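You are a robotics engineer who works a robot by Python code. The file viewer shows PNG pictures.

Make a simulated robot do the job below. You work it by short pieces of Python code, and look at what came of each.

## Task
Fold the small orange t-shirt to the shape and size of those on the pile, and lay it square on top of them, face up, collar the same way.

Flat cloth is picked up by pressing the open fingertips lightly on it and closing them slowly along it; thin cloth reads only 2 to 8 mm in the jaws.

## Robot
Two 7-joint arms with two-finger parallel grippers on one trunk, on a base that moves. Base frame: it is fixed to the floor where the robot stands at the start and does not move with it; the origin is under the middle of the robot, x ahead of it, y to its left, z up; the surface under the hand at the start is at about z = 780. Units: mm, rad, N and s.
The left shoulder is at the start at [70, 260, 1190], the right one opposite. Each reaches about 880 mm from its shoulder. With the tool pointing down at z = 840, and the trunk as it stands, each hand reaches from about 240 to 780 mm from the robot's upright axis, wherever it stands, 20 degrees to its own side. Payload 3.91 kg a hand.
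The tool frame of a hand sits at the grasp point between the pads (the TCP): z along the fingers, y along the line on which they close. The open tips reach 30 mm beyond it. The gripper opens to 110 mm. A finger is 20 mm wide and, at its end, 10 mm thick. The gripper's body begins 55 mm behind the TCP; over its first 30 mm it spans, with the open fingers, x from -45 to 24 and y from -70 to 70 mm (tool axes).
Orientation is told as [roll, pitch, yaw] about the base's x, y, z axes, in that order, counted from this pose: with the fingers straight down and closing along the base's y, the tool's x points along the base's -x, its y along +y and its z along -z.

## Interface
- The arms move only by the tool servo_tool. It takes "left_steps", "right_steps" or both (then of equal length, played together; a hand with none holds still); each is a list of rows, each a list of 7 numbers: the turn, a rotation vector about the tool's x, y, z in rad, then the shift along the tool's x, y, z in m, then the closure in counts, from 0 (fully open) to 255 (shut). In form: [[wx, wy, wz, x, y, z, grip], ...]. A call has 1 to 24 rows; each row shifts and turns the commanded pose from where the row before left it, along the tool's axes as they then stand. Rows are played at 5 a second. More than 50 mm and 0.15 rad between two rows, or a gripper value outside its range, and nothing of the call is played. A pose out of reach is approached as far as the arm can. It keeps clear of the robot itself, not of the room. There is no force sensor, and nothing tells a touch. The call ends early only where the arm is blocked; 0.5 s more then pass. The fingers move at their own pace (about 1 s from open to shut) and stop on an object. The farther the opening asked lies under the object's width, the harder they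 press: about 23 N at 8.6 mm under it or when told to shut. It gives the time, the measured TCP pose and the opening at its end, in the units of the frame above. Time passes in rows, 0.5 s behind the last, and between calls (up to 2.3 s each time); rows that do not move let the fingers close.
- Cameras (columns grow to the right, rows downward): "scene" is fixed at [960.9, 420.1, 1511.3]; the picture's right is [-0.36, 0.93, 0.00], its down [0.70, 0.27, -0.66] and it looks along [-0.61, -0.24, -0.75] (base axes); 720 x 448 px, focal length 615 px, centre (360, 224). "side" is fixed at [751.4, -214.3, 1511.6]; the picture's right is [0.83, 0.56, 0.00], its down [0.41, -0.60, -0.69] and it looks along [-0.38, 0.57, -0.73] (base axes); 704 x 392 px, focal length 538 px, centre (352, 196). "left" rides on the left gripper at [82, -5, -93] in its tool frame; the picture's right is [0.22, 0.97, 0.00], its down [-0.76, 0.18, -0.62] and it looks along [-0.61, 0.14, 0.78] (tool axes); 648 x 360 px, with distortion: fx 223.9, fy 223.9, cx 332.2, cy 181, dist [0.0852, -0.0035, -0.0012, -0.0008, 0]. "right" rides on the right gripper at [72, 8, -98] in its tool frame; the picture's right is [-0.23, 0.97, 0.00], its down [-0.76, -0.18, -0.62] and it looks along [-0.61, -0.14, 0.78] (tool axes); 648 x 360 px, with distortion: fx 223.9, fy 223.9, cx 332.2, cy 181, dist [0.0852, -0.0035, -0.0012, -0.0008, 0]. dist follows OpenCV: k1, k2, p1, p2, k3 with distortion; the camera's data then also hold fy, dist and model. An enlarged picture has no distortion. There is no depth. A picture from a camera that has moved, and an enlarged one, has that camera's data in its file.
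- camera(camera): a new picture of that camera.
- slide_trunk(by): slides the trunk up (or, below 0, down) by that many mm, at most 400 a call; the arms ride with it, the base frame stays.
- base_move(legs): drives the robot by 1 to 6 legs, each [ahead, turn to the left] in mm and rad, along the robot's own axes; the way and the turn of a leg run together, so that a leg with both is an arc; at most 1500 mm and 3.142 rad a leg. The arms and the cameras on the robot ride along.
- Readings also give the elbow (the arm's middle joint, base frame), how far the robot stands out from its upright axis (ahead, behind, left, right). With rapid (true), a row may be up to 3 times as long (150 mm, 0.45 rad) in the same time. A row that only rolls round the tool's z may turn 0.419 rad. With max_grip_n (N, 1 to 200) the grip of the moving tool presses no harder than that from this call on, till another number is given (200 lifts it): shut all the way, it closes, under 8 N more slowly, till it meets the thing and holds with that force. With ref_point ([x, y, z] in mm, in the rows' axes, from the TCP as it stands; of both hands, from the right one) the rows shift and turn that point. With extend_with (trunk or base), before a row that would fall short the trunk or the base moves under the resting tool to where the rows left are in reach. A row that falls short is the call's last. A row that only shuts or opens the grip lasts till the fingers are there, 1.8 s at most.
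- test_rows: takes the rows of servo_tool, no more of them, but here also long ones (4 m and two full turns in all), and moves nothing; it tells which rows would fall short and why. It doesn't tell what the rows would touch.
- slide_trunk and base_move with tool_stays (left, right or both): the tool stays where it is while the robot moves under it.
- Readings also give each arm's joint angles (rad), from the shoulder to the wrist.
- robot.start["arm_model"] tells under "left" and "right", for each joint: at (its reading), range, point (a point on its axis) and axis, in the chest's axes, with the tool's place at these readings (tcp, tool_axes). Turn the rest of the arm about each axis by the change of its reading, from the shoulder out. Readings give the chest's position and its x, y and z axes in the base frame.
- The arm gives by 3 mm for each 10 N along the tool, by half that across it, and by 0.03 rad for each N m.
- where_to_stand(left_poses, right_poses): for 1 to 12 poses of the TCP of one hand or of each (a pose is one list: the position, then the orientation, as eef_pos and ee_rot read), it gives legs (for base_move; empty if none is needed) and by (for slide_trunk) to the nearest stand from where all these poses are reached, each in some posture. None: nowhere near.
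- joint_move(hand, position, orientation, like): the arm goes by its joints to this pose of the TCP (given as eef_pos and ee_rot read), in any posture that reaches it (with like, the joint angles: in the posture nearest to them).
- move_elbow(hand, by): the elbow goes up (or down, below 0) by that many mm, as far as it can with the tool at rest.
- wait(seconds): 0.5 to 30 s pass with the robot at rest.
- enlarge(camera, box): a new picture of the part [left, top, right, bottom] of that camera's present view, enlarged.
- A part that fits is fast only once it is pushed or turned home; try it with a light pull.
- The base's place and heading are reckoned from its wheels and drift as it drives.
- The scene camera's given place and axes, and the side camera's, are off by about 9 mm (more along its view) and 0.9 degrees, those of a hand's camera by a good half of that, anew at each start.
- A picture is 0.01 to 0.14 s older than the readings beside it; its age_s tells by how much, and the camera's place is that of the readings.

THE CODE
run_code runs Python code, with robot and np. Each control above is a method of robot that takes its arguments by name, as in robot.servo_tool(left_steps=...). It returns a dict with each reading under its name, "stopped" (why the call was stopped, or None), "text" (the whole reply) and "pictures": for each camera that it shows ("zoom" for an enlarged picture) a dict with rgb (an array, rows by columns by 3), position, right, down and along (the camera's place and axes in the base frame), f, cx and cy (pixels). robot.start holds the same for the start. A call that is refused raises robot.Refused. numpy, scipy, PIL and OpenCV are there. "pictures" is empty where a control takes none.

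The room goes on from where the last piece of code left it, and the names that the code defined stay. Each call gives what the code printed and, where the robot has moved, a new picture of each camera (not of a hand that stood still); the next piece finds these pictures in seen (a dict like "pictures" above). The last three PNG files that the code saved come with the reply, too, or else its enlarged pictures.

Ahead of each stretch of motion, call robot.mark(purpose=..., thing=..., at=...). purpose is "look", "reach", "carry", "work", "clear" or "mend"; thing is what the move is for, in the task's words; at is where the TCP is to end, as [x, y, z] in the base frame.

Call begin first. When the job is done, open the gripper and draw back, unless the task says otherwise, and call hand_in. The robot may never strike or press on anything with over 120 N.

Request:
begin()

```text
The code runs in /workdir/runs/start0.
time_s: 0.0
left_eef_pos: [465.9, 453.0, 1067.6]
left_ee_rot: [0.0, 0.002, 0.003]
left_gripper_width: 110.0
left_joint angles: [-0.627, 2.274, 0.572, 1.868, -1.222, 0.473, 2.363]
left_elbow: [242.0, 538.0, 1383.0]
right_eef_pos: [455.3, -42.1, 1080.0]
right_ee_rot: [0.0, 0.0, -0.002]
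right_gripper_width: 110.0
right_joint angles: [2.049, 0.133, -1.681, 1.826, -1.403, 0.447, -3.005]
right_elbow: [408.0, -280.0, 1362.0]
trunk travel left (down, up): [-700.0, 240.0]
robot x, y, heading: [1.2, -1.4, -0.002]
stands out: [520.0, 280.0, 620.0, 340.0]
chest position: [0.2, 0.2, 1189.9]
chest axes: [[1.0, 0.0, -0.0002], [0.0, 1.0, -0.0002], [0.0002, 0.0002, 1.0]]
at 0 s; pictures: scene, right, left, side
```

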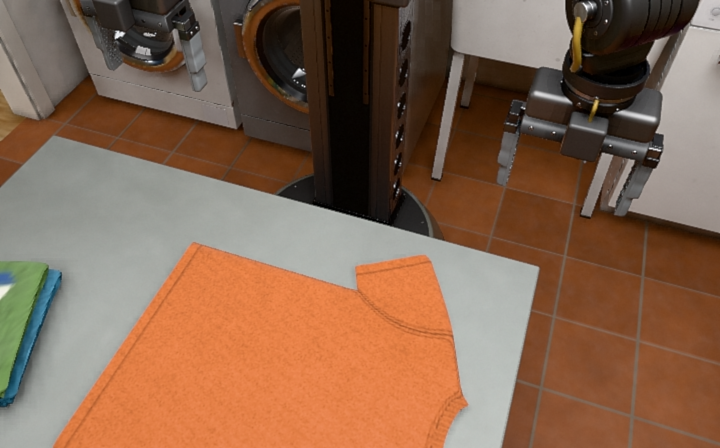

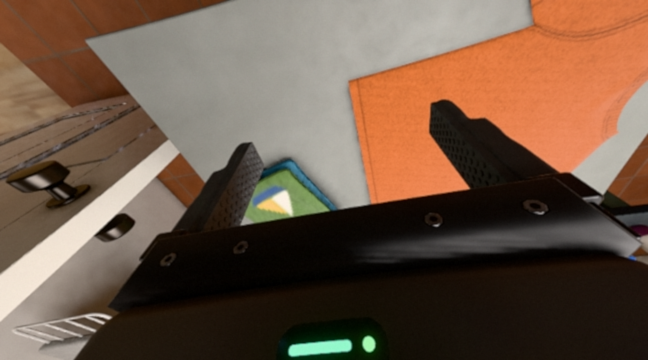

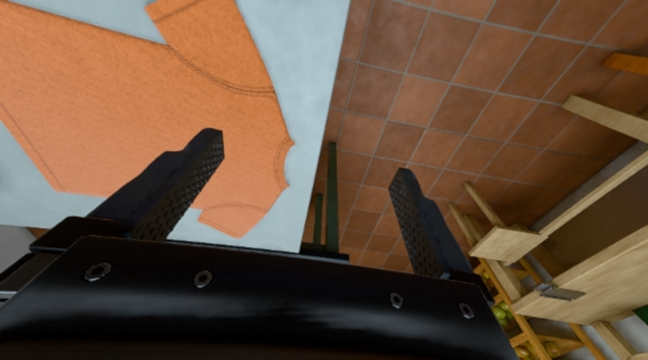

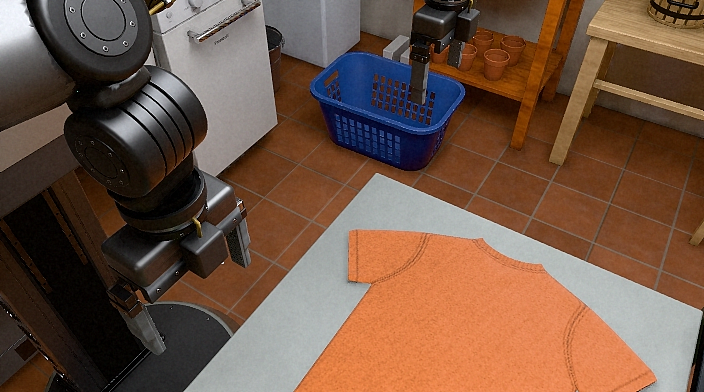

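```python
import numpy as np, cv2, json
from PIL import Image
S=robot.start
print(S.keys())
for k,p in S['pictures'].items():
    print(k,{a:(b if a!='rgb' else b.shape) for a,b in p.items()})
print(S['arm_model'])
def proj(p,P):
    P=np.asarray(P,float)
    d=P-np.array(p['position'])
    x=d@np.array(p['right']);y=d@np.array(p['down']);z=d@np.array(p['along'])
    xn=x/z;yn=y/z
    if p.get('dist') is not None:
        k1,k2,p1,p2,k3=p['dist']
        r2=xn*xn+yn*yn
        f=1+k1*r2+k2*r2**2+k3*r2**3
        xd=xn*f+2*p1*xn*yn+p2*(r2+2*xn*xn); yd=yn*f+p1*(r2+2*yn*yn)+2*p2*xn*yn
        bad=(r2>6)
        xn,yn=np.where(bad,1e3,xd),np.where(bad,1e3,yd)
    u=p['f']*xn+p['cx']; v=p.get('fy',p['f'])*yn+p['cy']
    u=np.where(z>0,u,-1e4)
    return np.stack([u,v],-1)
def ray(p,u,v):
    if p.get('dist') is not None:
        K=np.array([[p['f'],0,p['cx']],[0,p.get('fy',p['f']),p['cy']],[0,0,1]])
        q=cv2.undistortPointsIter(np.array([[[u,v]]],float),K,np.array(p['dist'],float),None,None,(3,100,1e-9))[0,0]
    else: q=[(u-p['cx'])/p['f'],(v-p['cy'])/p['f']]
    return q[0]*np.array(p['right'])+q[1]*np.array(p['down'])+np.array(p['along'])
def hit(p,u,v,z=780):
    r=ray(p,u,v);o=np.array(p['position']);return o+r*(z-o[2])/r[2]
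def top(p,z=780,xr=(200,950),yr=(-500,500),s=1.0,grid=True):
    # image: up = +x, left=+y
    xs=np.arange(xr[1],xr[0],-1/s);ys=np.arange(yr[1],yr[0],-1/s)
    X,Y=np.meshgrid(xs,ys,indexing='ij')
    uv=proj(p,np.stack([X,Y,np.full_like(X,z)],-1)).astype(np.float32)
    im=cv2.remap(np.ascontiguousarray(p['rgb']),uv[...,0],uv[...,1],cv2.INTER_CUBIC)
    if grid:
        st=100 if s<1.5 else 50
        for x in range(int(np.ceil(xr[0]/st)*st),xr[1],st):
            r=int(round((xr[1]-x)*s)); 
            if r<im.shape[0]: im[r,::3]=(255,255,0)
            cv2.putText(im,str(x),(2,r-2),0,0.4,(255,255,255),1)
        for y in range(int(np.ceil(yr[0]/st)*st),yr[1],st):
            c=int(round((yr[1]-y)*s)); 
            if c<im.shape[1]: im[::3,c]=(255,255,0)
            cv2.putText(im,str(y),(c+2,12),0,0.4,(255,255,255),1)
    return im
P0=S['pictures']
Image.fromarray(np.vstack([top(P0['scene']),top(P0['side'])])).save('a.png')
Image.fromarray(np.vstack([top(P0['left']),top(P0['right'])])).save('b.png')
```

```text
dict_keys(['stopped', 'text', 'time_s', 'left_eef_pos', 'left_ee_rot', 'left_gripper_width', 'left_joint angles', 'left_elbow', 'right_eef_pos', 'right_ee_rot', 'right_gripper_width', 'right_joint angles', 'right_elbow', 'trunk travel left (down, up)', 'robot x, y, heading', 'stands out', 'chest position', 'chest axes', 'pictures', 'arm_model'])
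scene {'position': array([ 960.9,  420.1, 1511.3]), 'right': array([-0.3604,  0.9328,  0.    ]), 'down': array([ 0.7018,  0.2712, -0.6587]), 'along': array([-0.6145, -0.2374, -0.7524]), 'f': 615.4, 'cx': 360.0, 'cy': 224.0, 'age_s': 0.119, 'rgb': (448, 720, 3)}
right {'position': array([ 384.3,  -33.9, 1178.9]), 'right': array([ 0.227 ,  0.9739, -0.0016]), 'down': array([ 0.7613, -0.1765,  0.6239]), 'along': array([ 0.6073, -0.1428, -0.7815]), 'f': 223.9, 'cx': 332.2, 'cy': 181.0, 'fy': 223.9, 'dist': array([ 0.0852, -0.0035, -0.0012, -0.0008,  0.    ]), 'model': 'radial', 'age_s': 0.12, 'rgb': (360, 648, 3)}
left {'position': array([ 384.3,  448.3, 1160.9]), 'right': array([-2.285e-01,  9.736e-01,  4.000e-04]), 'down': array([0.7614, 0.1784, 0.6232]), 'along': array([ 0.6067,  0.1427, -0.782 ]), 'f': 223.9, 'cx': 332.2, 'cy': 181.0, 'fy': 223.9, 'dist': array([ 0.0852, -0.0035, -0.0012, -0.0008,  0.    ]), 'model': 'radial', 'age_s': 0.099, 'rgb': (360, 648, 3)}
side {'position': array([ 751.4, -214.3, 1511.6]), 'right': array([0.83  , 0.5578, 0.    ]), 'down': array([ 0.4063, -0.6046, -0.6851]), 'along': array([-0.3821,  0.5686, -0.7284]), 'f': 538.5, 'cx': 352.0, 'cy': 196.0, 'age_s': 0.105, 'rgb': (392, 704, 3)}
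{'left': {'at': [-0.62622, 2.27416, 0.57177, 1.8668, -1.22243, 0.47333, 2.36335], 'range': [[-1.15192, 2.96706], [-0.40143, 2.56563], [-2.56563, 2.56563], [0.03491, 2.51327], [-1.46608, 1.46608], [-2.00713, 2.00713], [-3.00197, 3.00197]], 'point': [[69.8, 187.6, 0.1], [69.8, 259.9, 0.1], [112.8, 346.5, 59.6], [241.8, 537.6, 193.6], [440.7, 427.8, 137.1], [465.7, 452.7, 68.1], [465.7, 452.6, 13.1]], 'axis': [[0.0, -1.0, -0.0002], [0.8104, 0.0001, -0.5859], [-0.379, -0.7626, -0.5243], [0.0628, 0.544, -0.8367], [-0.6319, -0.6273, -0.4553], [-0.7047, 0.7095, 0.0004], [0.0008, 0.0002, 1.0]], 'slides': [False, False, False, False, False, False, False], 'tcp': [465.6, 452.6, -121.9], 'tool_axes': [[-1.0, -0.0038, 0.0008], [-0.0038, 1.0, -0.0002], [-0.0008, -0.0002, -1.0]]}, 'right': {'at': [2.04919, 0.13247, -1.68023, 1.82544, -1.40342, 0.44715, -3.00581], 'range': [[-1.15192, 2.96706], [-0.40143, 2.56563], [-2.56563, 2.56563], [0.03491, 2.51327], [-1.46608, 1.46608], [-2.00713, 2.00713], [-3.00197, 3.00197]], 'point': [[69.8, -188.0, 0.0], [69.8, -260.4, 0.0], [169.7, -275.4, 51.9], [407.9, -279.8, 171.7], [421.6, -47.1, 150.2], [454.9, -42.6, 80.3], [454.9, -42.6, 25.3]], 'axis': [[0.0, -1.0, -0.0002], [0.4606, 0.0002, -0.8876], [0.8799, -0.1321, 0.4565], [-0.445, 0.1082, 0.889], [0.8935, 0.1205, 0.4326], [-0.1336, 0.991, 0.0], [0.0002, 0.0, -1.0]], 'slides': [False, False, False, False, False, False, False], 'tcp': [454.9, -42.6, -109.7], 'tool_axes': [[-1.0, 0.0018, -0.0002], [0.0018, 1.0, 0.0], [0.0002, 0.0, -1.0]]}}
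at 0 s; pictures: a.png, b.png
```

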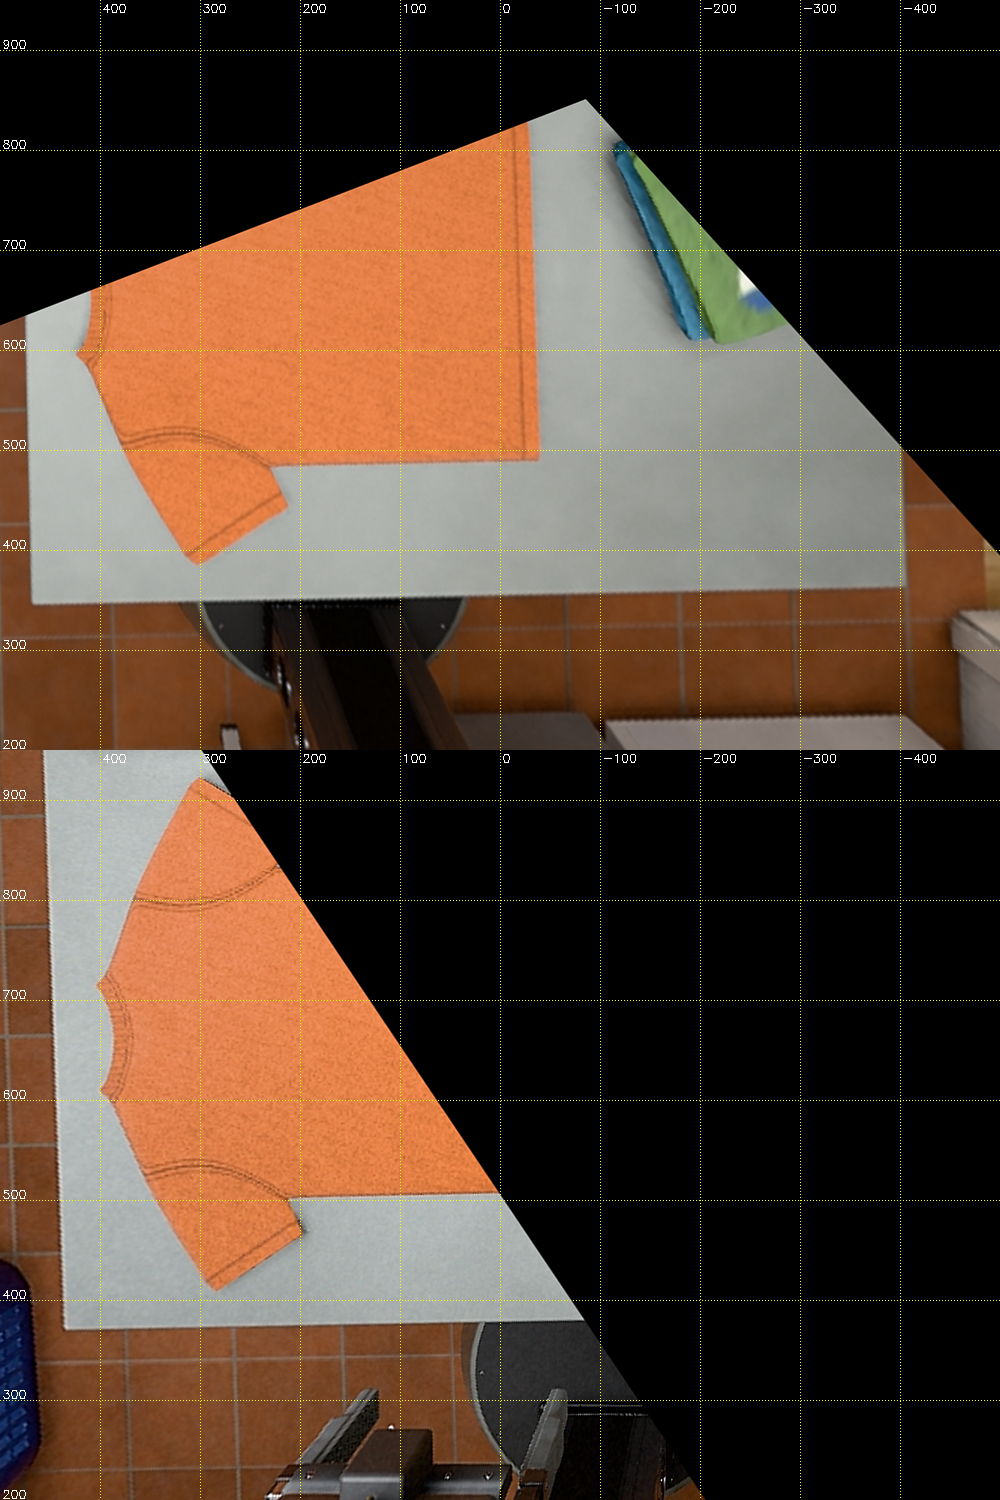

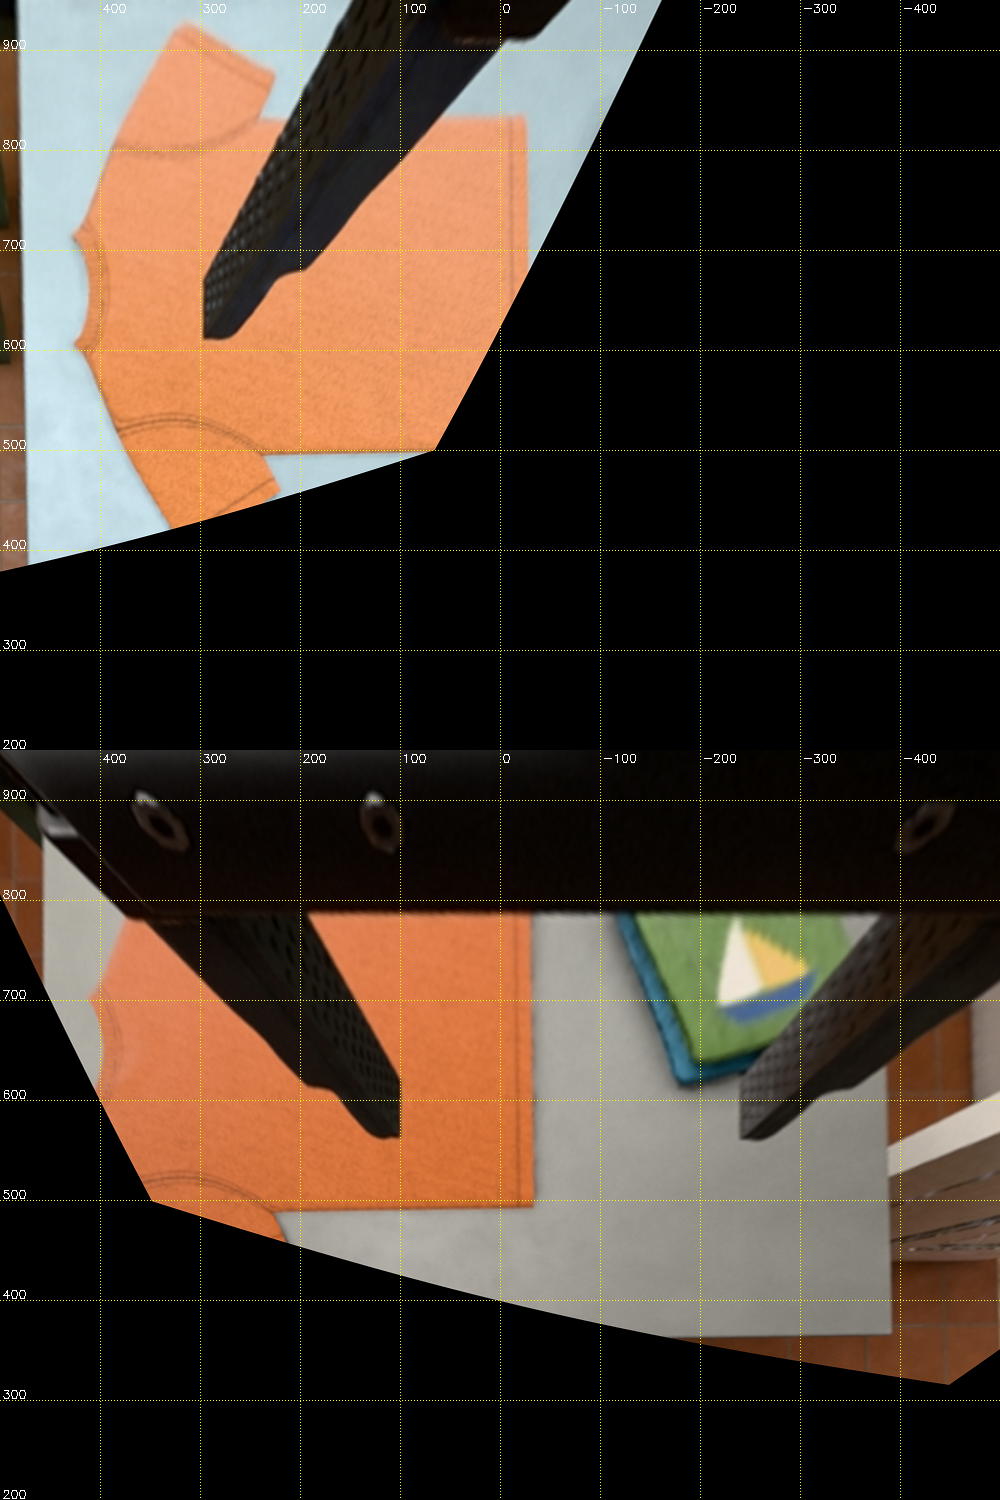

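```python
z1=robot.enlarge(camera='right',box=[220,130,360,240])
z2=robot.enlarge(camera='scene',box=[0,230,160,430])
z3=robot.enlarge(camera='side',box=[440,210,590,310])
print({a:(b if a!='rgb' else b.shape) for a,b in z1['pictures']['zoom'].items()})
```

```text
{'position': array([ 384.3,  -33.9, 1178.9]), 'right': array([ 0.227 ,  0.9739, -0.0016]), 'down': array([ 0.7613, -0.1765,  0.6239]), 'along': array([ 0.6073, -0.1428, -0.7815]), 'f': 735.5, 'cx': 458.6, 'cy': 166.5, 'age_s': 0.12, 'rgb': (359, 648, 3)}
at 0 s; pictures: 002_zoom.png, 003_zoom.png, 004_zoom.png
```

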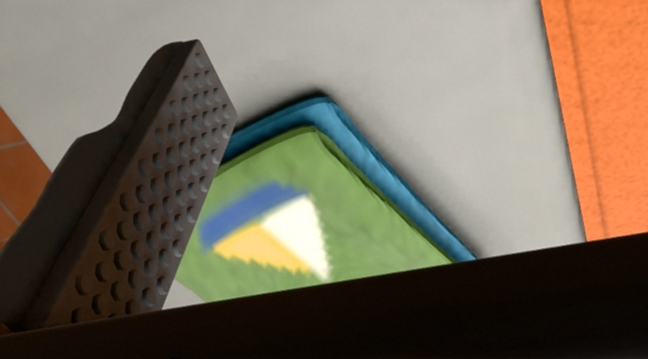

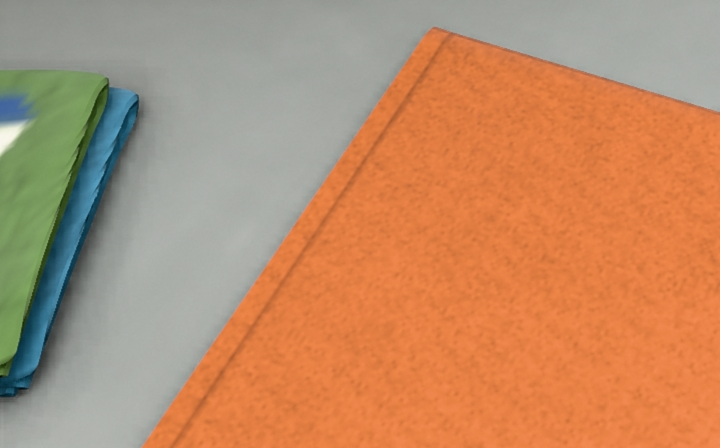

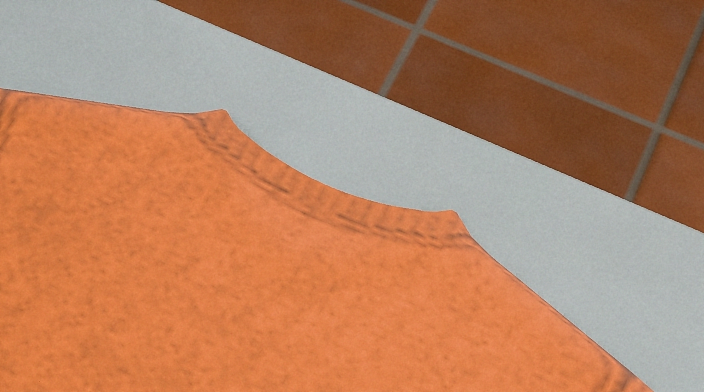

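```python
z1=robot.enlarge(camera='left',box=[260,110,420,280])
z2=robot.enlarge(camera='scene',box=[250,100,480,260])
z3=robot.enlarge(camera='side',box=[0,170,300,392])
for nm,uv in [('scene',[(277,194),(438,235),(420,203)]),('side',[(190,303),(232,332),(150,303),(45,375)])]:
    for z in (100,200,300):
        print(nm,z,[hit(P0[nm],*q,z).round() for q in uv])
```

```text
scene 100 [array([-215., -317.,  100.]), array([-235.,  209.,  100.]), array([-341.,  119.,  100.])]
scene 200 [array([-132., -265.,  200.]), array([-150.,  224.,  200.]), array([-249.,  140.,  200.])]
scene 300 [array([ -48., -213.,  300.]), array([-66., 239., 300.]), array([-157.,  162.,  300.])]
side 100 [array([-148.,  244.,  100.]), array([ 24., 242., 100.]), array([-249.,  176.,  100.]), array([-312., -141.,  100.])]
side 200 [array([-85., 211., 200.]), array([ 76., 210., 200.]), array([-178.,  149.,  200.]), array([-237., -146.,  200.])]
side 300 [array([-21., 179., 300.]), array([127., 178., 300.]), array([-107.,  121.,  300.]), array([-161., -151.,  300.])]
at 0 s; pictures: 005_zoom.png, 006_zoom.png, 007_zoom.png
```

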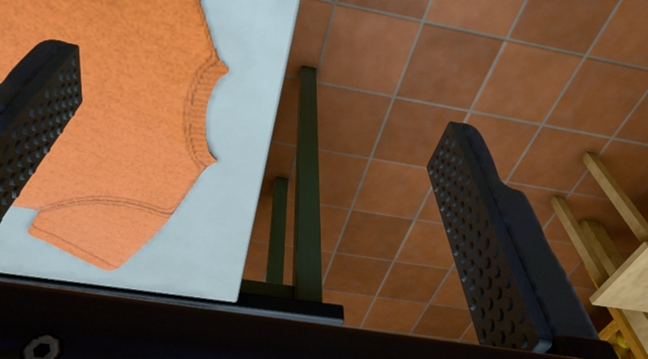

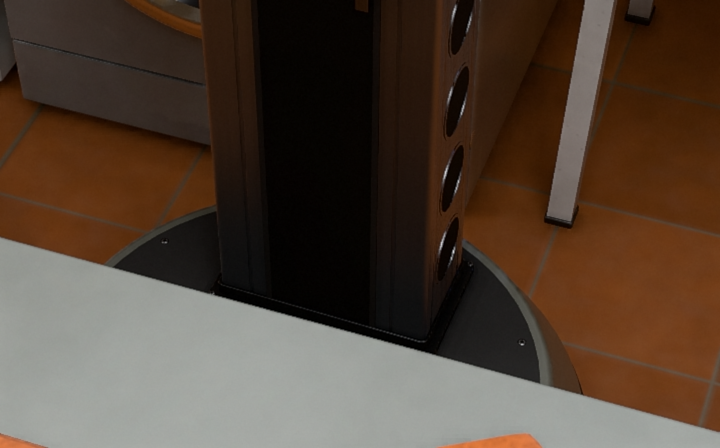

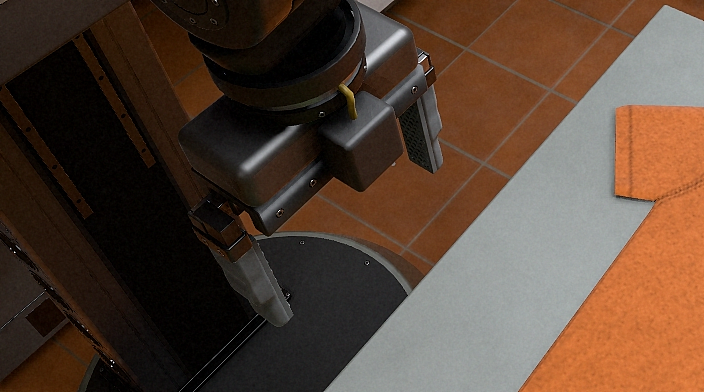

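```python
from scipy.spatial.transform import Rotation as Rot, Slerp
R0=np.diag([-1.,1,-1])
def Rof(rpy): return Rot.from_euler('xyz',rpy).as_matrix()@R0
def rpy(R): return Rot.from_matrix(R@R0.T).as_euler('xyz')
def ori(yaw,lean=0,ldir=0):
    """yaw deg; then lean the hand's top by lean deg toward the direction ldir (deg)"""
    a=np.radians(ldir); ax=np.array([-np.sin(a),np.cos(a),0])
    return Rot.from_rotvec(ax*np.radians(lean)).as_matrix()@Rof([0,0,np.radians(yaw)])
last=dict(S)
def cur(h,r=None):
    r=r or last
    return np.array(r[h+'_eef_pos'],float),Rof(r[h+'_ee_rot'])
def cnt(w): return float(np.clip(255*(1-w/110),0,255))
def mkrows(p,R,seq):
    rows=[]
    for (q,Q,w) in seq:
        rows.append([*Rot.from_matrix(R.T@Q).as_rotvec(),*(R.T@(np.array(q)-p)/1000),cnt(w)])
        p,R=np.array(q,float),Q
    return [[float(x) for x in r] for r in rows]
def tst(h,seq,show=True):
    p,R=cur(h)
    r=robot.test_rows(**{h+'_steps':mkrows(p,R,seq)})
    if show: print(h,r['text'])
    return r
b=np.array([190,0,0])
r=tst('left',[(np.array([370,330,960]),ori(-45),40),(np.array([440,275,900])-b,ori(-70),40),(np.array([440,275,808])-b,ori(-70),40),(np.array([576,275,920])-b,ori(-90),40),(np.array([700,275,820])-b,ori(-90,30,0),40),(np.array([800,275,900])-b,ori(-100),40),(np.array([885,285,808])-b,ori(-110),40),(np.array([620,285,830])-b,ori(-90,35,180),40)])
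print(r.keys())
r=tst('right',[(np.array([500,-40,1060]),ori(-35,15,145),40),(np.array([520,-15,900])-b,ori(-90),40),(np.array([520,-15,808])-b,ori(-90),40),(np.array([640,-15,820])-b,ori(-90,30,0),40),(np.array([810,-15,808])-b,ori(-90),40),(np.array([690,-15,820])-b,ori(-90,35,180),40)])
```

```text
left left hand would fall short: row 2, 3, 4, 5, 6, 7, 8 (row 2: joint 2, 4 at its end (1 is at the shoulder); short by 110.0 mm and 0.332 rad; another posture of the arm reaches the last pose; with extend_with the robot looks for a place from which the rows are in reach)
dict_keys(['stopped', 'text', 'left hand would fall short', 'pictures'])
right every row is in reach
at 0 s; pictures: scene, side
```

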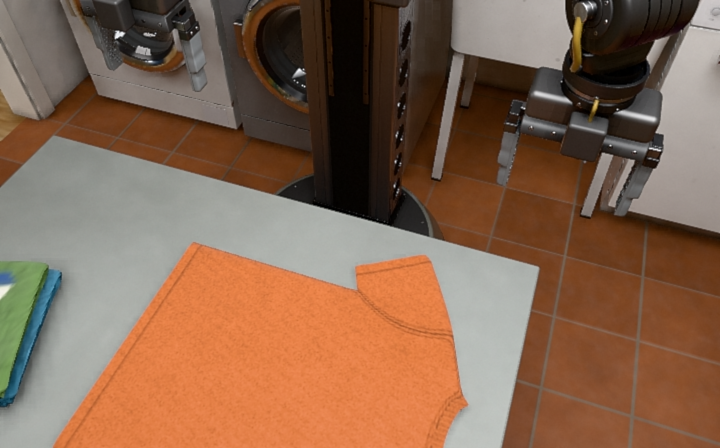

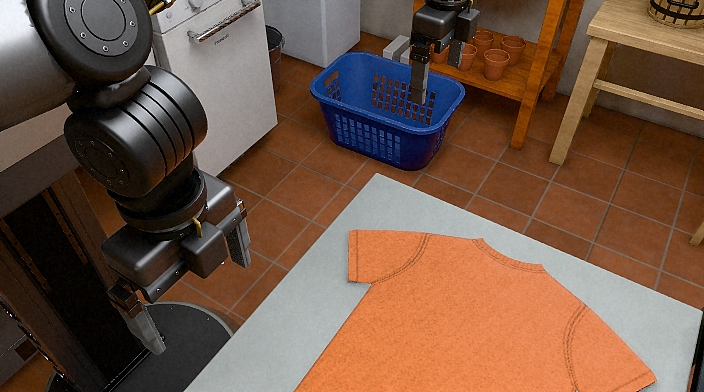

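```python
AM=S['arm_model']
def fk(h,q,full=False):
    m=AM[h]; R=np.eye(3); t=np.zeros(3); pts=[];axs=[]
    for i in range(7):
        a=np.array(m['axis'][i]);a=a/np.linalg.norm(a);p=np.array(m['point'][i])
        pts.append(R@p+t);axs.append(R@a)
        Ri=Rot.from_rotvec(a*(q[i]-m['at'][i])).as_matrix()
        t=t+R@(p-Ri@p);R=R@Ri
    P=R@np.array(m['tcp'])+t; Q=R@np.array(m['tool_axes']).T
    return (P,Q,np.array(pts),np.array(axs)) if full else (P,Q)
def ik(h,p,Q,q0,it=100):
    lo,hi=np.array(AM[h]['range']).T; q=np.clip(np.array(q0,float),lo,hi)
    for _ in range(it):
        P,R,pts,ax=fk(h,q,True)
        e=np.r_[(p-P)/300,Rot.from_matrix(Q@R.T).as_rotvec()]
        if np.linalg.norm(e)<1e-3: return q,True
        J=np.vstack([np.cross(ax,P-pts).T/300,ax.T])
        for k in range(3):
            dq=J.T@np.linalg.solve(J@J.T+1e-3*np.eye(6),e)
            bad=((q<=lo+1e-6)&(dq<0))|((q>=hi-1e-6)&(dq>0))
            if not bad.any():break
            J[:,bad]=0
        dq*=min(1,0.3/max(abs(dq).max(),1e-9))
        q=np.clip(q+dq,lo,hi)
    return q,False
def T(h,pts,b=(0,0,0),dz=0,show=True):
    """test world poses as if the robot stood at b=(x,y,heading deg) and trunk moved dz (relative to now)"""
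    x0,y0,h0=last['robot x, y, heading']
    Rb=Rot.from_euler('z',np.radians(b[2])).as_matrix(); Rn=Rot.from_euler('z',h0).as_matrix()
    seq=[(Rn@Rb.T@(np.array(p,float)-[b[0],b[1],dz])+[x0,y0,0],Rn@Rb.T@Q,40) for p,Q in pts]
    return tst(h,seq,show)
for bx in (0,40,80,120):
  for dz in (0,-80):
    print(bx,dz)
    T('left',[([440,275,900],ori(-70)),([440,275,808],ori(-70)),([576,275,920],ori(-90)),([700,275,820],ori(-90,25,0))],(bx,0,0),dz)
    T('right',[([520,-15,900],ori(-90)),([520,-15,808],ori(-90)),([640,-15,820],ori(-90,25,0))],(bx,0,0),dz)
```

```text
0 0
left left hand would fall short: row 2, 3, 4 (row 2: joint 1, 2 at its end (1 is at the shoulder); short by 82.0 mm and 0.0 rad; no clear posture reaches the last pose from here; it does with the base 200.0 mm ahead and 0.0 to the left; it does with the tool turned by [0.0, -0.524, 0.0] rad about the base axes; with extend_with the robot looks for a place from which the rows are in reach)
right right hand would fall short: row 3 (row 3: joint 3 at its end (1 is at the shoulder); short by 50.0 mm and 0.175 rad; no clear posture reaches the last pose from here; it does with the base 100.0 mm ahead and 0.0 to the left; it does with the tool turned by [0.332, -0.367, -0.157] rad about the base axes; with extend_with the robot looks for a place from which the rows are in reach)
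0 -80
left left hand would fall short: row 3, 4 (row 3: joint 1, 2 at its end (1 is at the shoulder); short by 67.0 mm and 0.14 rad; no clear posture reaches the last pose from here; it does with the base 200.0 mm ahead and 0.0 to the left; it does with the tool turned by [0.0, -0.524, 0.0] rad about the base axes; with extend_with the robot looks for a place from which the rows are in reach)
right right hand would fall short: row 3 (row 3: joint 3 at its end (1 is at the shoulder); short by 44.0 mm and 0.157 rad; no clear posture reaches the last pose from here; it does with the base 100.0 mm ahead and 0.0 to the left; it does with the tool turned by [0.332, -0.367, -0.157] rad about the base axes; with extend_with the robot looks for a place from which the rows are in reach)
40 0
left left hand would fall short: row 2, 3, 4 (row 2: joint 1, 2 at its end (1 is at the shoulder); short by 71.0 mm and 0.0 rad; the last pose is in reach with the trunk moved by -50.0 mm; with extend_with the robot looks for a place from which the rows are in reach)
right right hand would fall short: row 3 (row 3: joint 3 at its end (1 is at the shoulder); short by 29.0 mm and 0.105 rad; another posture of the arm reaches the last pose; with extend_with the robot looks for a place from which the rows are in reach)
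40 -80
left left hand would fall short: row 4 (row 4: joint 1, 2 at its end (1 is at the shoulder); short by 156.0 mm and 0.436 rad; another posture of the arm reaches the last pose; with extend_with the robot looks for a place from which the rows are in reach)
right right hand would fall short: row 3 (row 3: joint 3 at its end (1 is at the shoulder); short by 22.0 mm and 0.07 rad; another posture of the arm reaches the last pose; with extend_with the robot looks for a place from which the rows are in reach)
80 0
left left hand would fall short: row 2, 3, 4 (row 2: joint 1, 2 at its end (1 is at the shoulder); short by 70.0 mm and 0.0 rad; another posture of the arm reaches the last pose; with extend_with the robot looks for a place from which the rows are in reach)
right right hand would fall short: row 3 (row 3: joint 3 at its end (1 is at the shoulder); short by 8.0 mm and 0.035 rad; another posture of the arm reaches the last pose; with extend_with the robot looks for a place from which the rows are in reach)
80 -80
left left hand would fall short: row 4 (row 4: joint 1, 2 at its end (1 is at the shoulder); short by 133.0 mm and 0.367 rad; the last pose is in reach with the trunk moved by 50.0 mm; with extend_with the robot looks for a place from which the rows are in reach)
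right every row is in reach
120 0
left left hand would fall short: row 1, 2, 3, 4 (row 1: joint 2, 4 at its end (1 is at the shoulder); short by 33.0 mm and 0.14 rad; another posture of the arm reaches the last pose; with extend_with the robot looks for a place from which the rows are in reach)
right every row is in reach
120 -80
left left hand would fall short: row 1, 2, 4 (row 1: joint 2, 4 at its end (1 is at the shoulder); short by 47.0 mm and 0.227 rad; another posture of the arm reaches the last pose; with extend_with the robot looks for a place from which the rows are in reach)
right every row is in reach
at 0 s; pictures: scene, side
```

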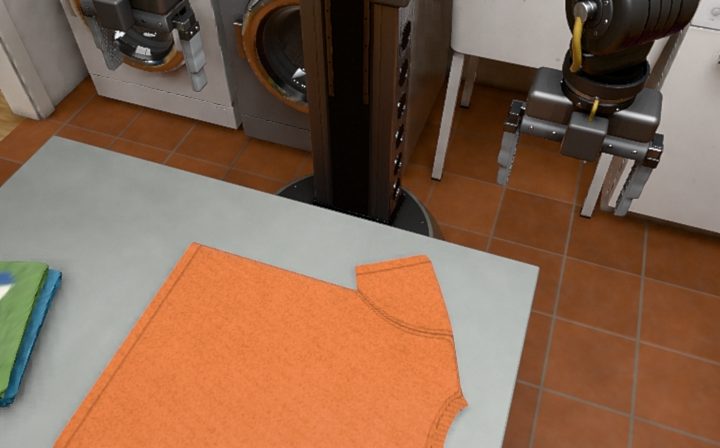

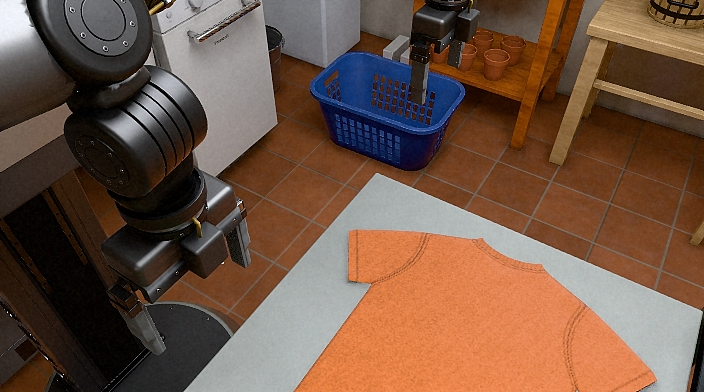

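```python
rng=np.random.default_rng(0)
def tochest(p,Q,b=(0,0,0),dz=0):
    Rb=Rot.from_euler('z',np.radians(b[2])).as_matrix()
    return Rb.T@(np.array(p,float)-[b[0],b[1],1190+dz]),Rb.T@Q
def sols(h,p,Q,b=(0,0,0),dz=0,n=60):
    lo,hi=np.array(AM[h]['range']).T; out=[]
    pc,Qc=tochest(p,Q,b,dz)
    for _ in range(n):
        q,ok=ik(h,pc,Qc,rng.uniform(lo,hi),60)
        if ok and not any(np.abs(q-o).max()<0.25 for o in out): out.append(q)
    return out
def showsols(h,p,Q,b=(0,0,0),dz=0,n=60):
    lo,hi=np.array(AM[h]['range']).T
    print(h,p,b,dz)
    for q in sorted(sols(h,p,Q,b,dz,n),key=lambda q:q[0]):
        print('  ',q.round(2),'elbow',fk(h,q,True)[2][3].round(),'margin',np.minimum(q-lo,hi-q).min().round(2))
showsols('left',[440,275,808],ori(-70),(100,0,0),0)
showsols('left',[700,275,820],ori(-90,20,0),(140,0,0),0)
showsols('left',[885,285,808],ori(-110),(230,0,0),0)
showsols('right',[520,-15,808],ori(-90),(100,0,0),0)
showsols('right',[810,-15,808],ori(-90),(230,0,0),0)
```

```text
left [440, 275, 808] (100, 0, 0) 0
   [ 1.29  0.79 -1.72  2.35 -1.46 -0.39  1.9 ] elbow [346. 506. -85.] margin 0.01
   [ 1.54  0.72 -2.1   2.34 -1.17 -0.39  1.9 ] elbow [371. 490. -26.] margin 0.17
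   [ 1.79 -0.4   2.56  2.34  0.72 -0.4   1.84] elbow [422. 128.  52.] margin 0.0
   [ 1.79  0.52 -2.56  2.34 -0.75 -0.4   1.89] elbow [403. 435.  48.] margin 0.0
left [700, 275, 820] (140, 0, 0) 0
   [ 1.5   0.31 -1.99  0.95 -1.47  0.41  0.6 ] elbow [437. 349. -37.] margin 0.0
   [ 1.57 -0.25  2.15  1.02  1.32  0.54  2.39] elbow [443. 193. -19.] margin 0.15
   [ 1.65  0.26 -2.38  1.11 -1.11  0.67  0.84] elbow [441. 338.   7.] margin 0.18
   [ 1.67 -0.2   2.44  1.14  1.02  0.71  2.19] elbow [445. 204.  14.] margin 0.12
left [885, 285, 808] (230, 0, 0) 0
   [ 0.76  0.04 -0.05  1.12  0.22 -1.88 -2.12] elbow [ 352.  274. -254.] margin 0.13
   [ 0.76  0.02  0.11  1.12 -0.2  -1.88 -1.81] elbow [ 352.  270. -254.] margin 0.13
   [ 0.92  0.03 -0.34  0.77  1.27 -1.87 -2.99] elbow [ 389.  261. -205.] margin 0.01
   [ 1.33 -0.21  1.38  0.6   1.45 -0.24  2.44] elbow [437. 210. -83.] margin 0.01
   [ 1.33  0.3  -1.39  0.61 -1.44 -0.22 -0.07] elbow [432. 342. -81.] margin 0.02
   [ 1.4  -0.22  1.64  0.69  1.37 -0.02  2.32] elbow [440. 207. -67.] margin 0.1
   [ 1.55 -0.21  2.15  0.89  1.08  0.34  2.02] elbow [445. 207. -26.] margin 0.19
   [ 1.55  0.29 -2.16  0.9  -1.07  0.34  0.35] elbow [439. 344. -25.] margin 0.4
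   [ 1.67  0.23 -2.55  1.03 -0.72  0.53  0.64] elbow [443. 329.  11.] margin 0.01
   [ 1.67 -0.14  2.56  1.03  0.71  0.53  1.7 ] elbow [448. 224.  12.] margin 0.01
right [520, -15, 808] (100, 0, 0) 0
   [ 1.37  0.04 -1.72  1.72 -1.45 -0.23 -1.45] elbow [ 440. -245.  -82.] margin 0.02
   [ 1.86 -0.25 -2.49  1.83 -0.56  0.07 -1.17] elbow [ 423. -147.   80.] margin 0.08
right [810, -15, 808] (230, 0, 0) 0
   [ 0.64 -0.32 -0.2   1.22 -0.37 -1.94  2.27] elbow [ 308. -135. -268.] margin 0.07
   [ 0.64 -0.27 -0.39  1.24  0.08 -1.93  1.97] elbow [ 310. -147. -271.] margin 0.08
   [ 0.68 -0.24 -0.54  1.21  0.47 -1.94  1.7 ] elbow [ 319. -154. -266.] margin 0.07
   [ 0.71 -0.39  0.07  1.08 -0.99 -1.99  2.72] elbow [ 321. -118. -247.] margin 0.01
   [ 1.46 -0.1  -1.85  0.95 -1.28  0.06 -2.06] elbow [ 440. -193.  -51.] margin 0.18
   [ 1.62 -0.16 -2.26  1.09 -0.95  0.34 -1.79] elbow [ 440. -177.   -2.] margin 0.24
   [ 1.73 -0.25 -2.57  1.18 -0.61  0.48 -1.54] elbow [ 432. -152.   31.] margin 0.0
at 0 s; pictures: none, as the robot has not moved
```

```python
CAM={}
for h in ('left','right'):
    p,R=cur(h,S);c=P0[h]
    CAM[h]=(R.T@(c['position']-p),R.T@np.array([c['right'],c['down'],c['along']]).T)
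    print(h,CAM[h][0])
def vcam(h,p,R):
    c=dict(P0[h]);c['position']=np.array(p)+R@CAM[h][0];M=R@CAM[h][1];c['right'],c['down'],c['along']=M.T;return c
for p,Q in [([370,320,980],ori(-30)),([370,320,980],ori(-45)),([380,320,980],ori(-30,8,0))]:
    c=vcam('left',p,Q);print(c['position'].round())
    print(proj(c,[[400,-350,0],[400,-350,400],[450,0,0],[450,0,200],[400,420,0],[365,0,750]]).round())
pile=np.array([[612,-185,800],[808,-115,800],[875,-285,800],[675,-355,800]])
for p,Q in [([520,-60,1060],ori(-35,15,145)),([540,-80,1060],ori(-30,12,150)),([500,-60,1060],ori(-35,20,145))]:
    c=vcam('right',p,Q);print(c['position'].round(),proj(c,pile).round().tolist())
# sweep of a linear joint move of the left arm
q0=np.array(S['left_joint angles']);pc,Qc=tochest([370,320,980],ori(-40))
q1,ok=ik('left',pc,Qc,[1.6,0.8,-2.1,2.3,-1.1,-0.2,1.9]);print(q1.round(2),ok)
for t in np.linspace(0,1,9):
    P,R,pts,_=fk('left',q0+(q1-q0)*t,True);print(P.round()+[0,0,1190],pts[3].round()+[0,0,1190])
showsols('left',[370,320,980],ori(-40))
```

```text
left [ 81.80016943  -4.45517922 -93.13658604]
right [ 71.01625799   8.05798369 -98.9       ]
[ 297.  357. 1073.]
[[184.  82.]
 [115. 119.]
 [263.  71.]
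 [251.  85.]
 [356.  21.]
 [117. 134.]]
[ 309.  375. 1073.]
[[216. 117.]
 [170. 163.]
 [279.  88.]
 [269. 104.]
 [355.  12.]
 [166. 175.]]
[ 321.  357. 1082.]
[[203. 111.]
 [134. 141.]
 [276. 101.]
 [263. 112.]
 [363.  59.]
 [130. 147.]]
[4.470e+02 1.000e+00 1.137e+03] [[319.0, 113.0], [414.0, 142.0], [371.0, 190.0], [294.0, 174.0]]
[ 466.  -28. 1142.] [[313.0, 107.0], [407.0, 146.0], [360.0, 195.0], [281.0, 172.0]]
[ 422.    4. 1129.] [[324.0, 103.0], [416.0, 130.0], [372.0, 176.0], [298.0, 162.0]]
[ 2.06  0.91 -2.01  2.45 -1.31  0.16  2.37] True
[ 465.  452. 1068.] [ 242.  538. 1383.]
[ 405.  526. 1069.] [ 155.  582. 1372.]
[ 355.  545. 1032.] [  95.  615. 1323.]
[335. 514. 983.] [  74.  634. 1256.]
[340. 451. 946.] [  96.  639. 1196.]
[353. 379. 933.] [ 151.  630. 1162.]
[361. 323. 938.] [ 218.  609. 1170.]
[365. 301. 953.] [ 275.  578. 1219.]
[370. 320. 980.] [ 301.  540. 1300.]
left [370, 320, 980] (0, 0, 0) 0
   [-1.02  2.26  1.04  2.45 -1.26  0.15  2.37] elbow [300. 536. 123.] margin 0.07
   [-0.8   2.39  0.67  2.44 -0.97  0.12  2.34] elbow [295. 505. 183.] margin 0.08
   [-0.68  2.57  0.37  2.43 -0.68  0.1   2.32] elbow [295. 457. 234.] margin 0.0
   [ 1.9   0.94 -1.77  2.45 -1.46  0.18  2.38] elbow [306. 547.  75.] margin 0.0
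   [ 2.09  0.9  -2.05  2.45 -1.29  0.15  2.37] elbow [301. 538. 115.] margin 0.07
   [ 2.23 -0.4   2.27  2.43  0.87  0.11  2.16] elbow [365. 134. 203.] margin 0.0
   [ 2.38 -0.23  2.56  2.43  0.55  0.09  2.19] elbow [345. 189. 251.] margin 0.0
at 0 s; pictures: none, as the robot has not moved
```

```python
p=[380,325,975];Q=ori(-40,5,0)
q1,ok=ik('left',*tochest(p,Q),[1.95,0.85,-2.1,2.4,-1.2,0.1,2.3]);print(q1.round(2),ok)
robot.mark(purpose='reach',thing='near sleeve of the orange t-shirt',at=p)
last=robot.joint_move(hand='left',position=p,orientation=[float(x) for x in rpy(Q)],like=[float(x) for x in q1])
print(last['text'])
```

```text
[ 2.08  0.88 -2.09  2.34 -1.28  0.24  2.27] True
time_s: 5.5
left_eef_pos: [380.0, 325.6, 974.6]
left_ee_rot: [-0.056, 0.068, -0.7]
left_gripper_width: 110.0
left_joint angles: [2.054, 0.885, -2.049, 2.337, -1.312, 0.237, 2.269]
left_elbow: [308.0, 535.0, 1298.0]
right_eef_pos: [455.4, -41.9, 1079.9]
right_ee_rot: [0.0, 0.0, -0.002]
right_gripper_width: 110.0
right_joint angles: [2.053, 0.131, -1.684, 1.824, -1.4, 0.45, -3.007]
right_elbow: [408.0, -279.0, 1362.0]
trunk travel left (down, up): [-700.0, 240.0]
robot x, y, heading: [1.2, -1.4, -0.002]
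stands out: [500.0, 280.0, 610.0, 340.0]
chest position: [0.1, 0.2, 1189.3]
chest axes: [[1.0, 0.0, -0.0001], [0.0, 1.0, -0.0002], [0.0001, 0.0002, 1.0]]
at 6 s; pictures: scene, left, side
```

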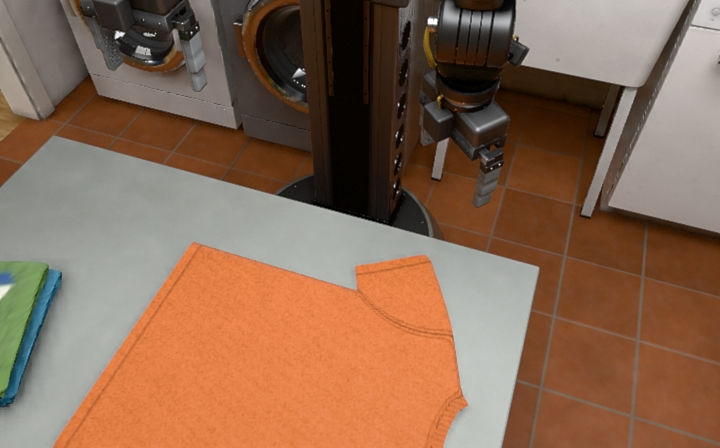

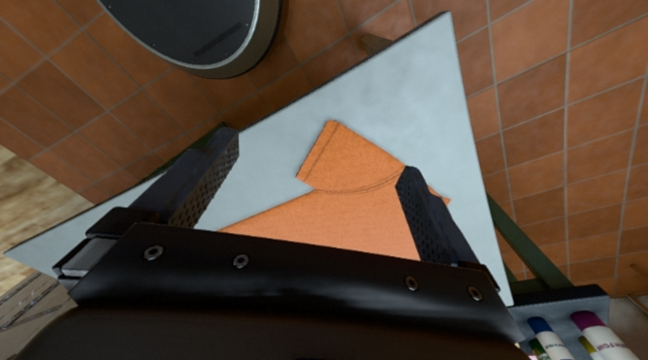

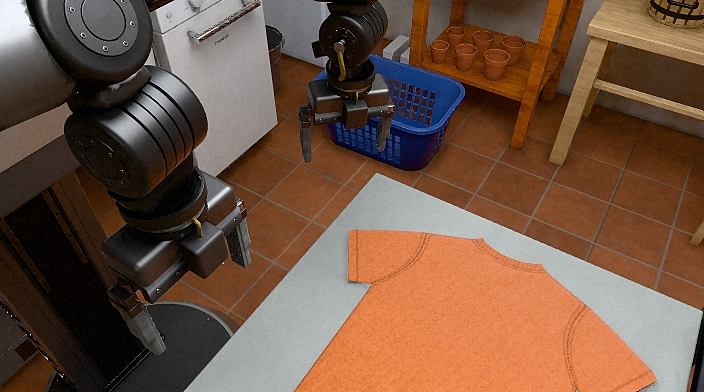

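```python
P1=dict(seen)
za=robot.enlarge(camera='left',box=[100,70,300,220])['pictures']['zoom']
zb=robot.enlarge(camera='left',box=[280,0,480,130])['pictures']['zoom']
def gam(im,g=0.55): return (255*(im/255.)**g).astype(np.uint8)
Image.fromarray(np.vstack([gam(za['rgb']),gam(zb['rgb'])]) if za['rgb'].shape[1]==zb['rgb'].shape[1] else gam(za['rgb'])).save('a.png')
Image.fromarray(gam(top(P1['left'],z=0,xr=(0,700),yr=(-600,600),s=0.8))).save('b.png')
print(za['rgb'].shape,zb['rgb'].shape)
```

```text
(359, 648, 3) (359, 648, 3)
at 6 s; pictures: a.png, b.png
```

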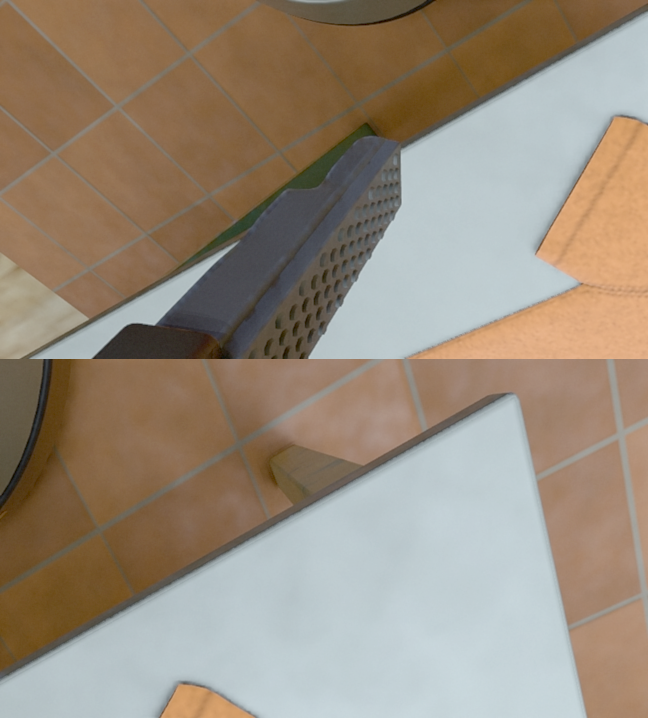

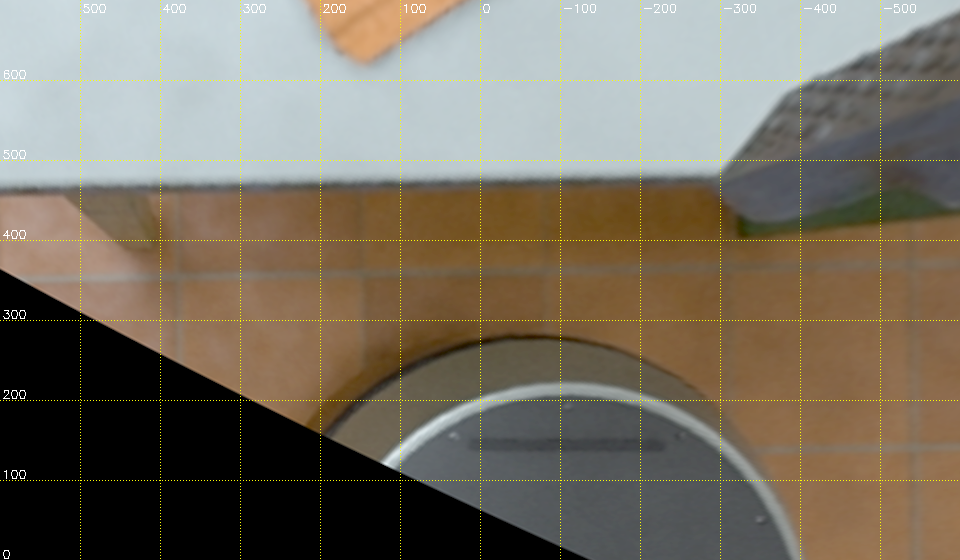

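```python
def best(h,p,Q,b,dz=0,q0=None):
    lo,hi=np.array(AM[h]['range']).T
    pc,Qc=tochest(p,Q,b,dz)
    bq,bm=None,-1
    seeds=[q0] if q0 is not None else []
    seeds+=[[1.6,0.4,-2.15,1.5,-1.0,0.1,j7] for j7 in (-1.5,1.5)]
    for s in seeds:
        q,ok=ik(h,pc,Qc,s,60)
        if not ok: continue
        for it in range(25):
            m=np.minimum(q-lo,hi-q); mm=m.min()
            if mm>bm: bq,bm=q.copy(),mm
            P,R,pts,ax=fk(h,q,True);J=np.vstack([np.cross(ax,P-pts).T/300,ax.T])
            n=np.linalg.svd(J)[2][-1]
            g=np.exp(-(q-lo)/0.1)-np.exp(-(hi-q)/0.1)
            q2,ok=ik(h,pc,Qc,q+n*np.sign(n@g)*0.12*0.87**it,15)
            if not ok:break
            q=q2
        break
    return bq,bm
def ev(h,pts,b,dz=0,v=False):
    q=None;out=[]
    for p,Q in pts:
        q,m=best(h,p,Q,b,dz,q);out.append(round(float(m),2))
        if v: print('   ',p,None if q is None else q.round(2))
    return out
ph1L=[([445,270,808],ori(-60)),([576,270,910],ori(-90)),([705,270,820],ori(-120,30,0))]
ph1R=[([530,-10,808],ori(-90)),([625,-10,820],ori(-90,30,0))]
ph2L=[([880,280,808],ori(-120)),([620,280,830],ori(-60,35,180))]
ph2R=[([795,-10,808],ori(-90)),([700,-10,820],ori(-90,35,180))]
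for b in [(120,0,0),(160,0,0),(200,0,0),(120,9,9),(160,17,12),(200,27,15),(240,40,18),(280,50,20)]:
  for dz in (-40,40):
    print(b,dz,ev('left',ph1L,b,dz),ev('right',ph1R,b,dz),'|',ev('left',ph2L,b,dz),ev('right',ph2R,b,dz))
```

```text
(120, 0, 0) -40 [0.04, 0.37, -1.0] [0.35, 0.14] | [-1.0, 0.29] [0.12, 0.32]
(120, 0, 0) 40 [0.22, 0.39, -1.0] [0.35, 0.05] | [-1.0, 0.45] [-1.0, 0.39]
(160, 0, 0) -40 [-1.0, 0.24, 0.12] [0.33, 0.26] | [-1.0, 0.15] [0.12, 0.3]
(160, 0, 0) 40 [0.11, 0.32, 0.06] [0.33, 0.19] | [-1.0, 0.33] [0.01, 0.34]
(200, 0, 0) -40 [-1.0, 0.09, 0.22] [0.29, 0.32] | [0.34, 0.02] [0.25, 0.23]
(200, 0, 0) 40 [0.01, 0.17, 0.24] [0.3, 0.29] | [0.26, 0.22] [0.2, 0.27]
(120, 9, 9) -40 [0.18, 0.41, -1.0] [0.44, 0.36] | [-1.0, 0.43] [0.35, 0.36]
(120, 9, 9) 40 [0.35, 0.42, -1.0] [0.43, 0.34] | [-1.0, 0.58] [0.24, 0.4]
(160, 17, 12) -40 [0.09, 0.43, -1.0] [0.28, 0.42] | [-1.0, 0.34] [0.4, 0.28]
(160, 17, 12) 40 [0.27, 0.43, -1.0] [0.41, 0.41] | [-1.0, 0.5] [0.43, 0.31]
(200, 27, 15) -40 [0.01, 0.36, -1.0] [0.11, 0.46] | [-1.0, 0.25] [0.42, 0.2]
(200, 27, 15) 40 [0.19, 0.43, -1.0] [0.29, 0.45] | [-1.0, 0.42] [0.45, 0.19]
(240, 40, 18) -40 [-1.0, 0.26, 0.14] [-1.0, 0.48] | [-1.0, 0.16] [0.42, 0.09]
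(240, 40, 18) 40 [0.13, 0.34, -1.0] [0.14, 0.47] | [-1.0, 0.35] [0.45, 0.05]
(280, 50, 20) -40 [-1.0, 0.15, 0.23] [-1.0, 0.31] | [0.09, 0.06] [0.41, -1.0]
(280, 50, 20) 40 [0.06, 0.23, 0.17] [0.04, 0.47] | [-1.0, 0.26] [0.44, -1.0]
at 6 s; pictures: none, as the robot has not moved
```

```python
for b in [(190,0,0),(205,0,0),(220,0,0),(210,9,5),(225,10,5)]:
  for dz in (0,70,110):
    print(b,dz,ev('left',ph1L,b,dz),ev('right',ph1R,b,dz),'|',ev('left',ph2L,b,dz),ev('right',ph2R,b,dz))
ph3L=[([730,375,808],ori(-180)),([730,190,960],ori(-180)),([730,5,825],ori(-180,20,-90))]
ph3R=[([595,375,808],ori(-180,20,200)),([595,190,960],ori(-180,20,180)),([595,5,825],ori(-180,28,225))]
for b in [(205,0,0),(205,0,15),(205,0,25),(270,20,15),(270,20,25)]:
  for dz in (0,70):
    print(b,dz,ev('left',ph3L,b,dz),ev('right',ph3R,b,dz))
```

```text
(190, 0, 0) 0 [-1.0, 0.16, 0.21] [0.3, 0.29] | [0.24, 0.14] [0.2, 0.26]
(190, 0, 0) 70 [0.13, 0.26, 0.21] [0.31, 0.24] | [-1.0, 0.32] [0.11, 0.31]
(190, 0, 0) 110 [0.26, 0.34, 0.17] [0.33, 0.19] | [-1.0, 0.42] [0.02, 0.38]
(205, 0, 0) 0 [-1.0, 0.1, 0.24] [0.28, 0.32] | [0.37, 0.1] [0.24, 0.23]
(205, 0, 0) 70 [0.1, 0.21, 0.25] [0.3, 0.27] | [0.18, 0.28] [0.18, 0.29]
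(205, 0, 0) 110 [0.23, 0.29, 0.24] [0.32, 0.23] | [-1.0, 0.39] [0.1, 0.35]
(220, 0, 0) 0 [-1.0, 0.05, 0.26] [0.26, 0.34] | [0.39, 0.05] [0.27, 0.2]
(220, 0, 0) 70 [0.07, 0.16, 0.27] [0.28, 0.3] | [0.42, 0.25] [0.23, 0.25]
(220, 0, 0) 110 [0.2, 0.24, 0.27] [0.3, 0.26] | [0.19, 0.36] [0.17, 0.31]
(210, 9, 5) 0 [-1.0, 0.17, 0.22] [0.34, 0.44] | [0.17, 0.15] [0.41, 0.26]
(210, 9, 5) 70 [0.13, 0.27, 0.2] [0.36, 0.42] | [-1.0, 0.33] [0.38, 0.27]
(210, 9, 5) 110 [0.26, 0.35, 0.14] [0.38, 0.39] | [-1.0, 0.43] [0.34, 0.33]
(225, 10, 5) 0 [-1.0, 0.11, 0.24] [0.32, 0.45] | [0.36, 0.1] [0.43, 0.22]
(225, 10, 5) 70 [0.1, 0.22, 0.24] [0.34, 0.43] | [0.09, 0.29] [0.41, 0.25]
(225, 10, 5) 110 [0.23, 0.3, 0.22] [0.36, 0.41] | [-1.0, 0.39] [0.38, 0.28]
(205, 0, 0) 0 [0.42, 0.4, 0.03] [-1.0, -1.0, 0.37]
(205, 0, 0) 70 [0.49, 0.41, 0.0] [-1.0, -1.0, 0.52]
(205, 0, 15) 0 [0.43, 0.41, -1.0] [-1.0, 0.05, 0.15]
(205, 0, 15) 70 [0.46, 0.41, -1.0] [-1.0, 0.03, 0.33]
(205, 0, 25) 0 [0.4, 0.18, -1.0] [-1.0, 0.17, 0.01]
(205, 0, 25) 70 [0.35, 0.17, -1.0] [-1.0, 0.15, 0.21]
(270, 20, 15) 0 [0.43, 0.45, -1.0] [-1.0, -1.0, -1.0]
(270, 20, 15) 70 [0.47, 0.44, -1.0] [-1.0, -1.0, 0.12]
(270, 20, 25) 0 [0.43, 0.27, -1.0] [-1.0, 0.09, -1.0]
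(270, 20, 25) 70 [0.46, 0.25, -1.0] [0.02, 0.05, 0.1]
at 6 s; pictures: none, as the robot has not moved
```

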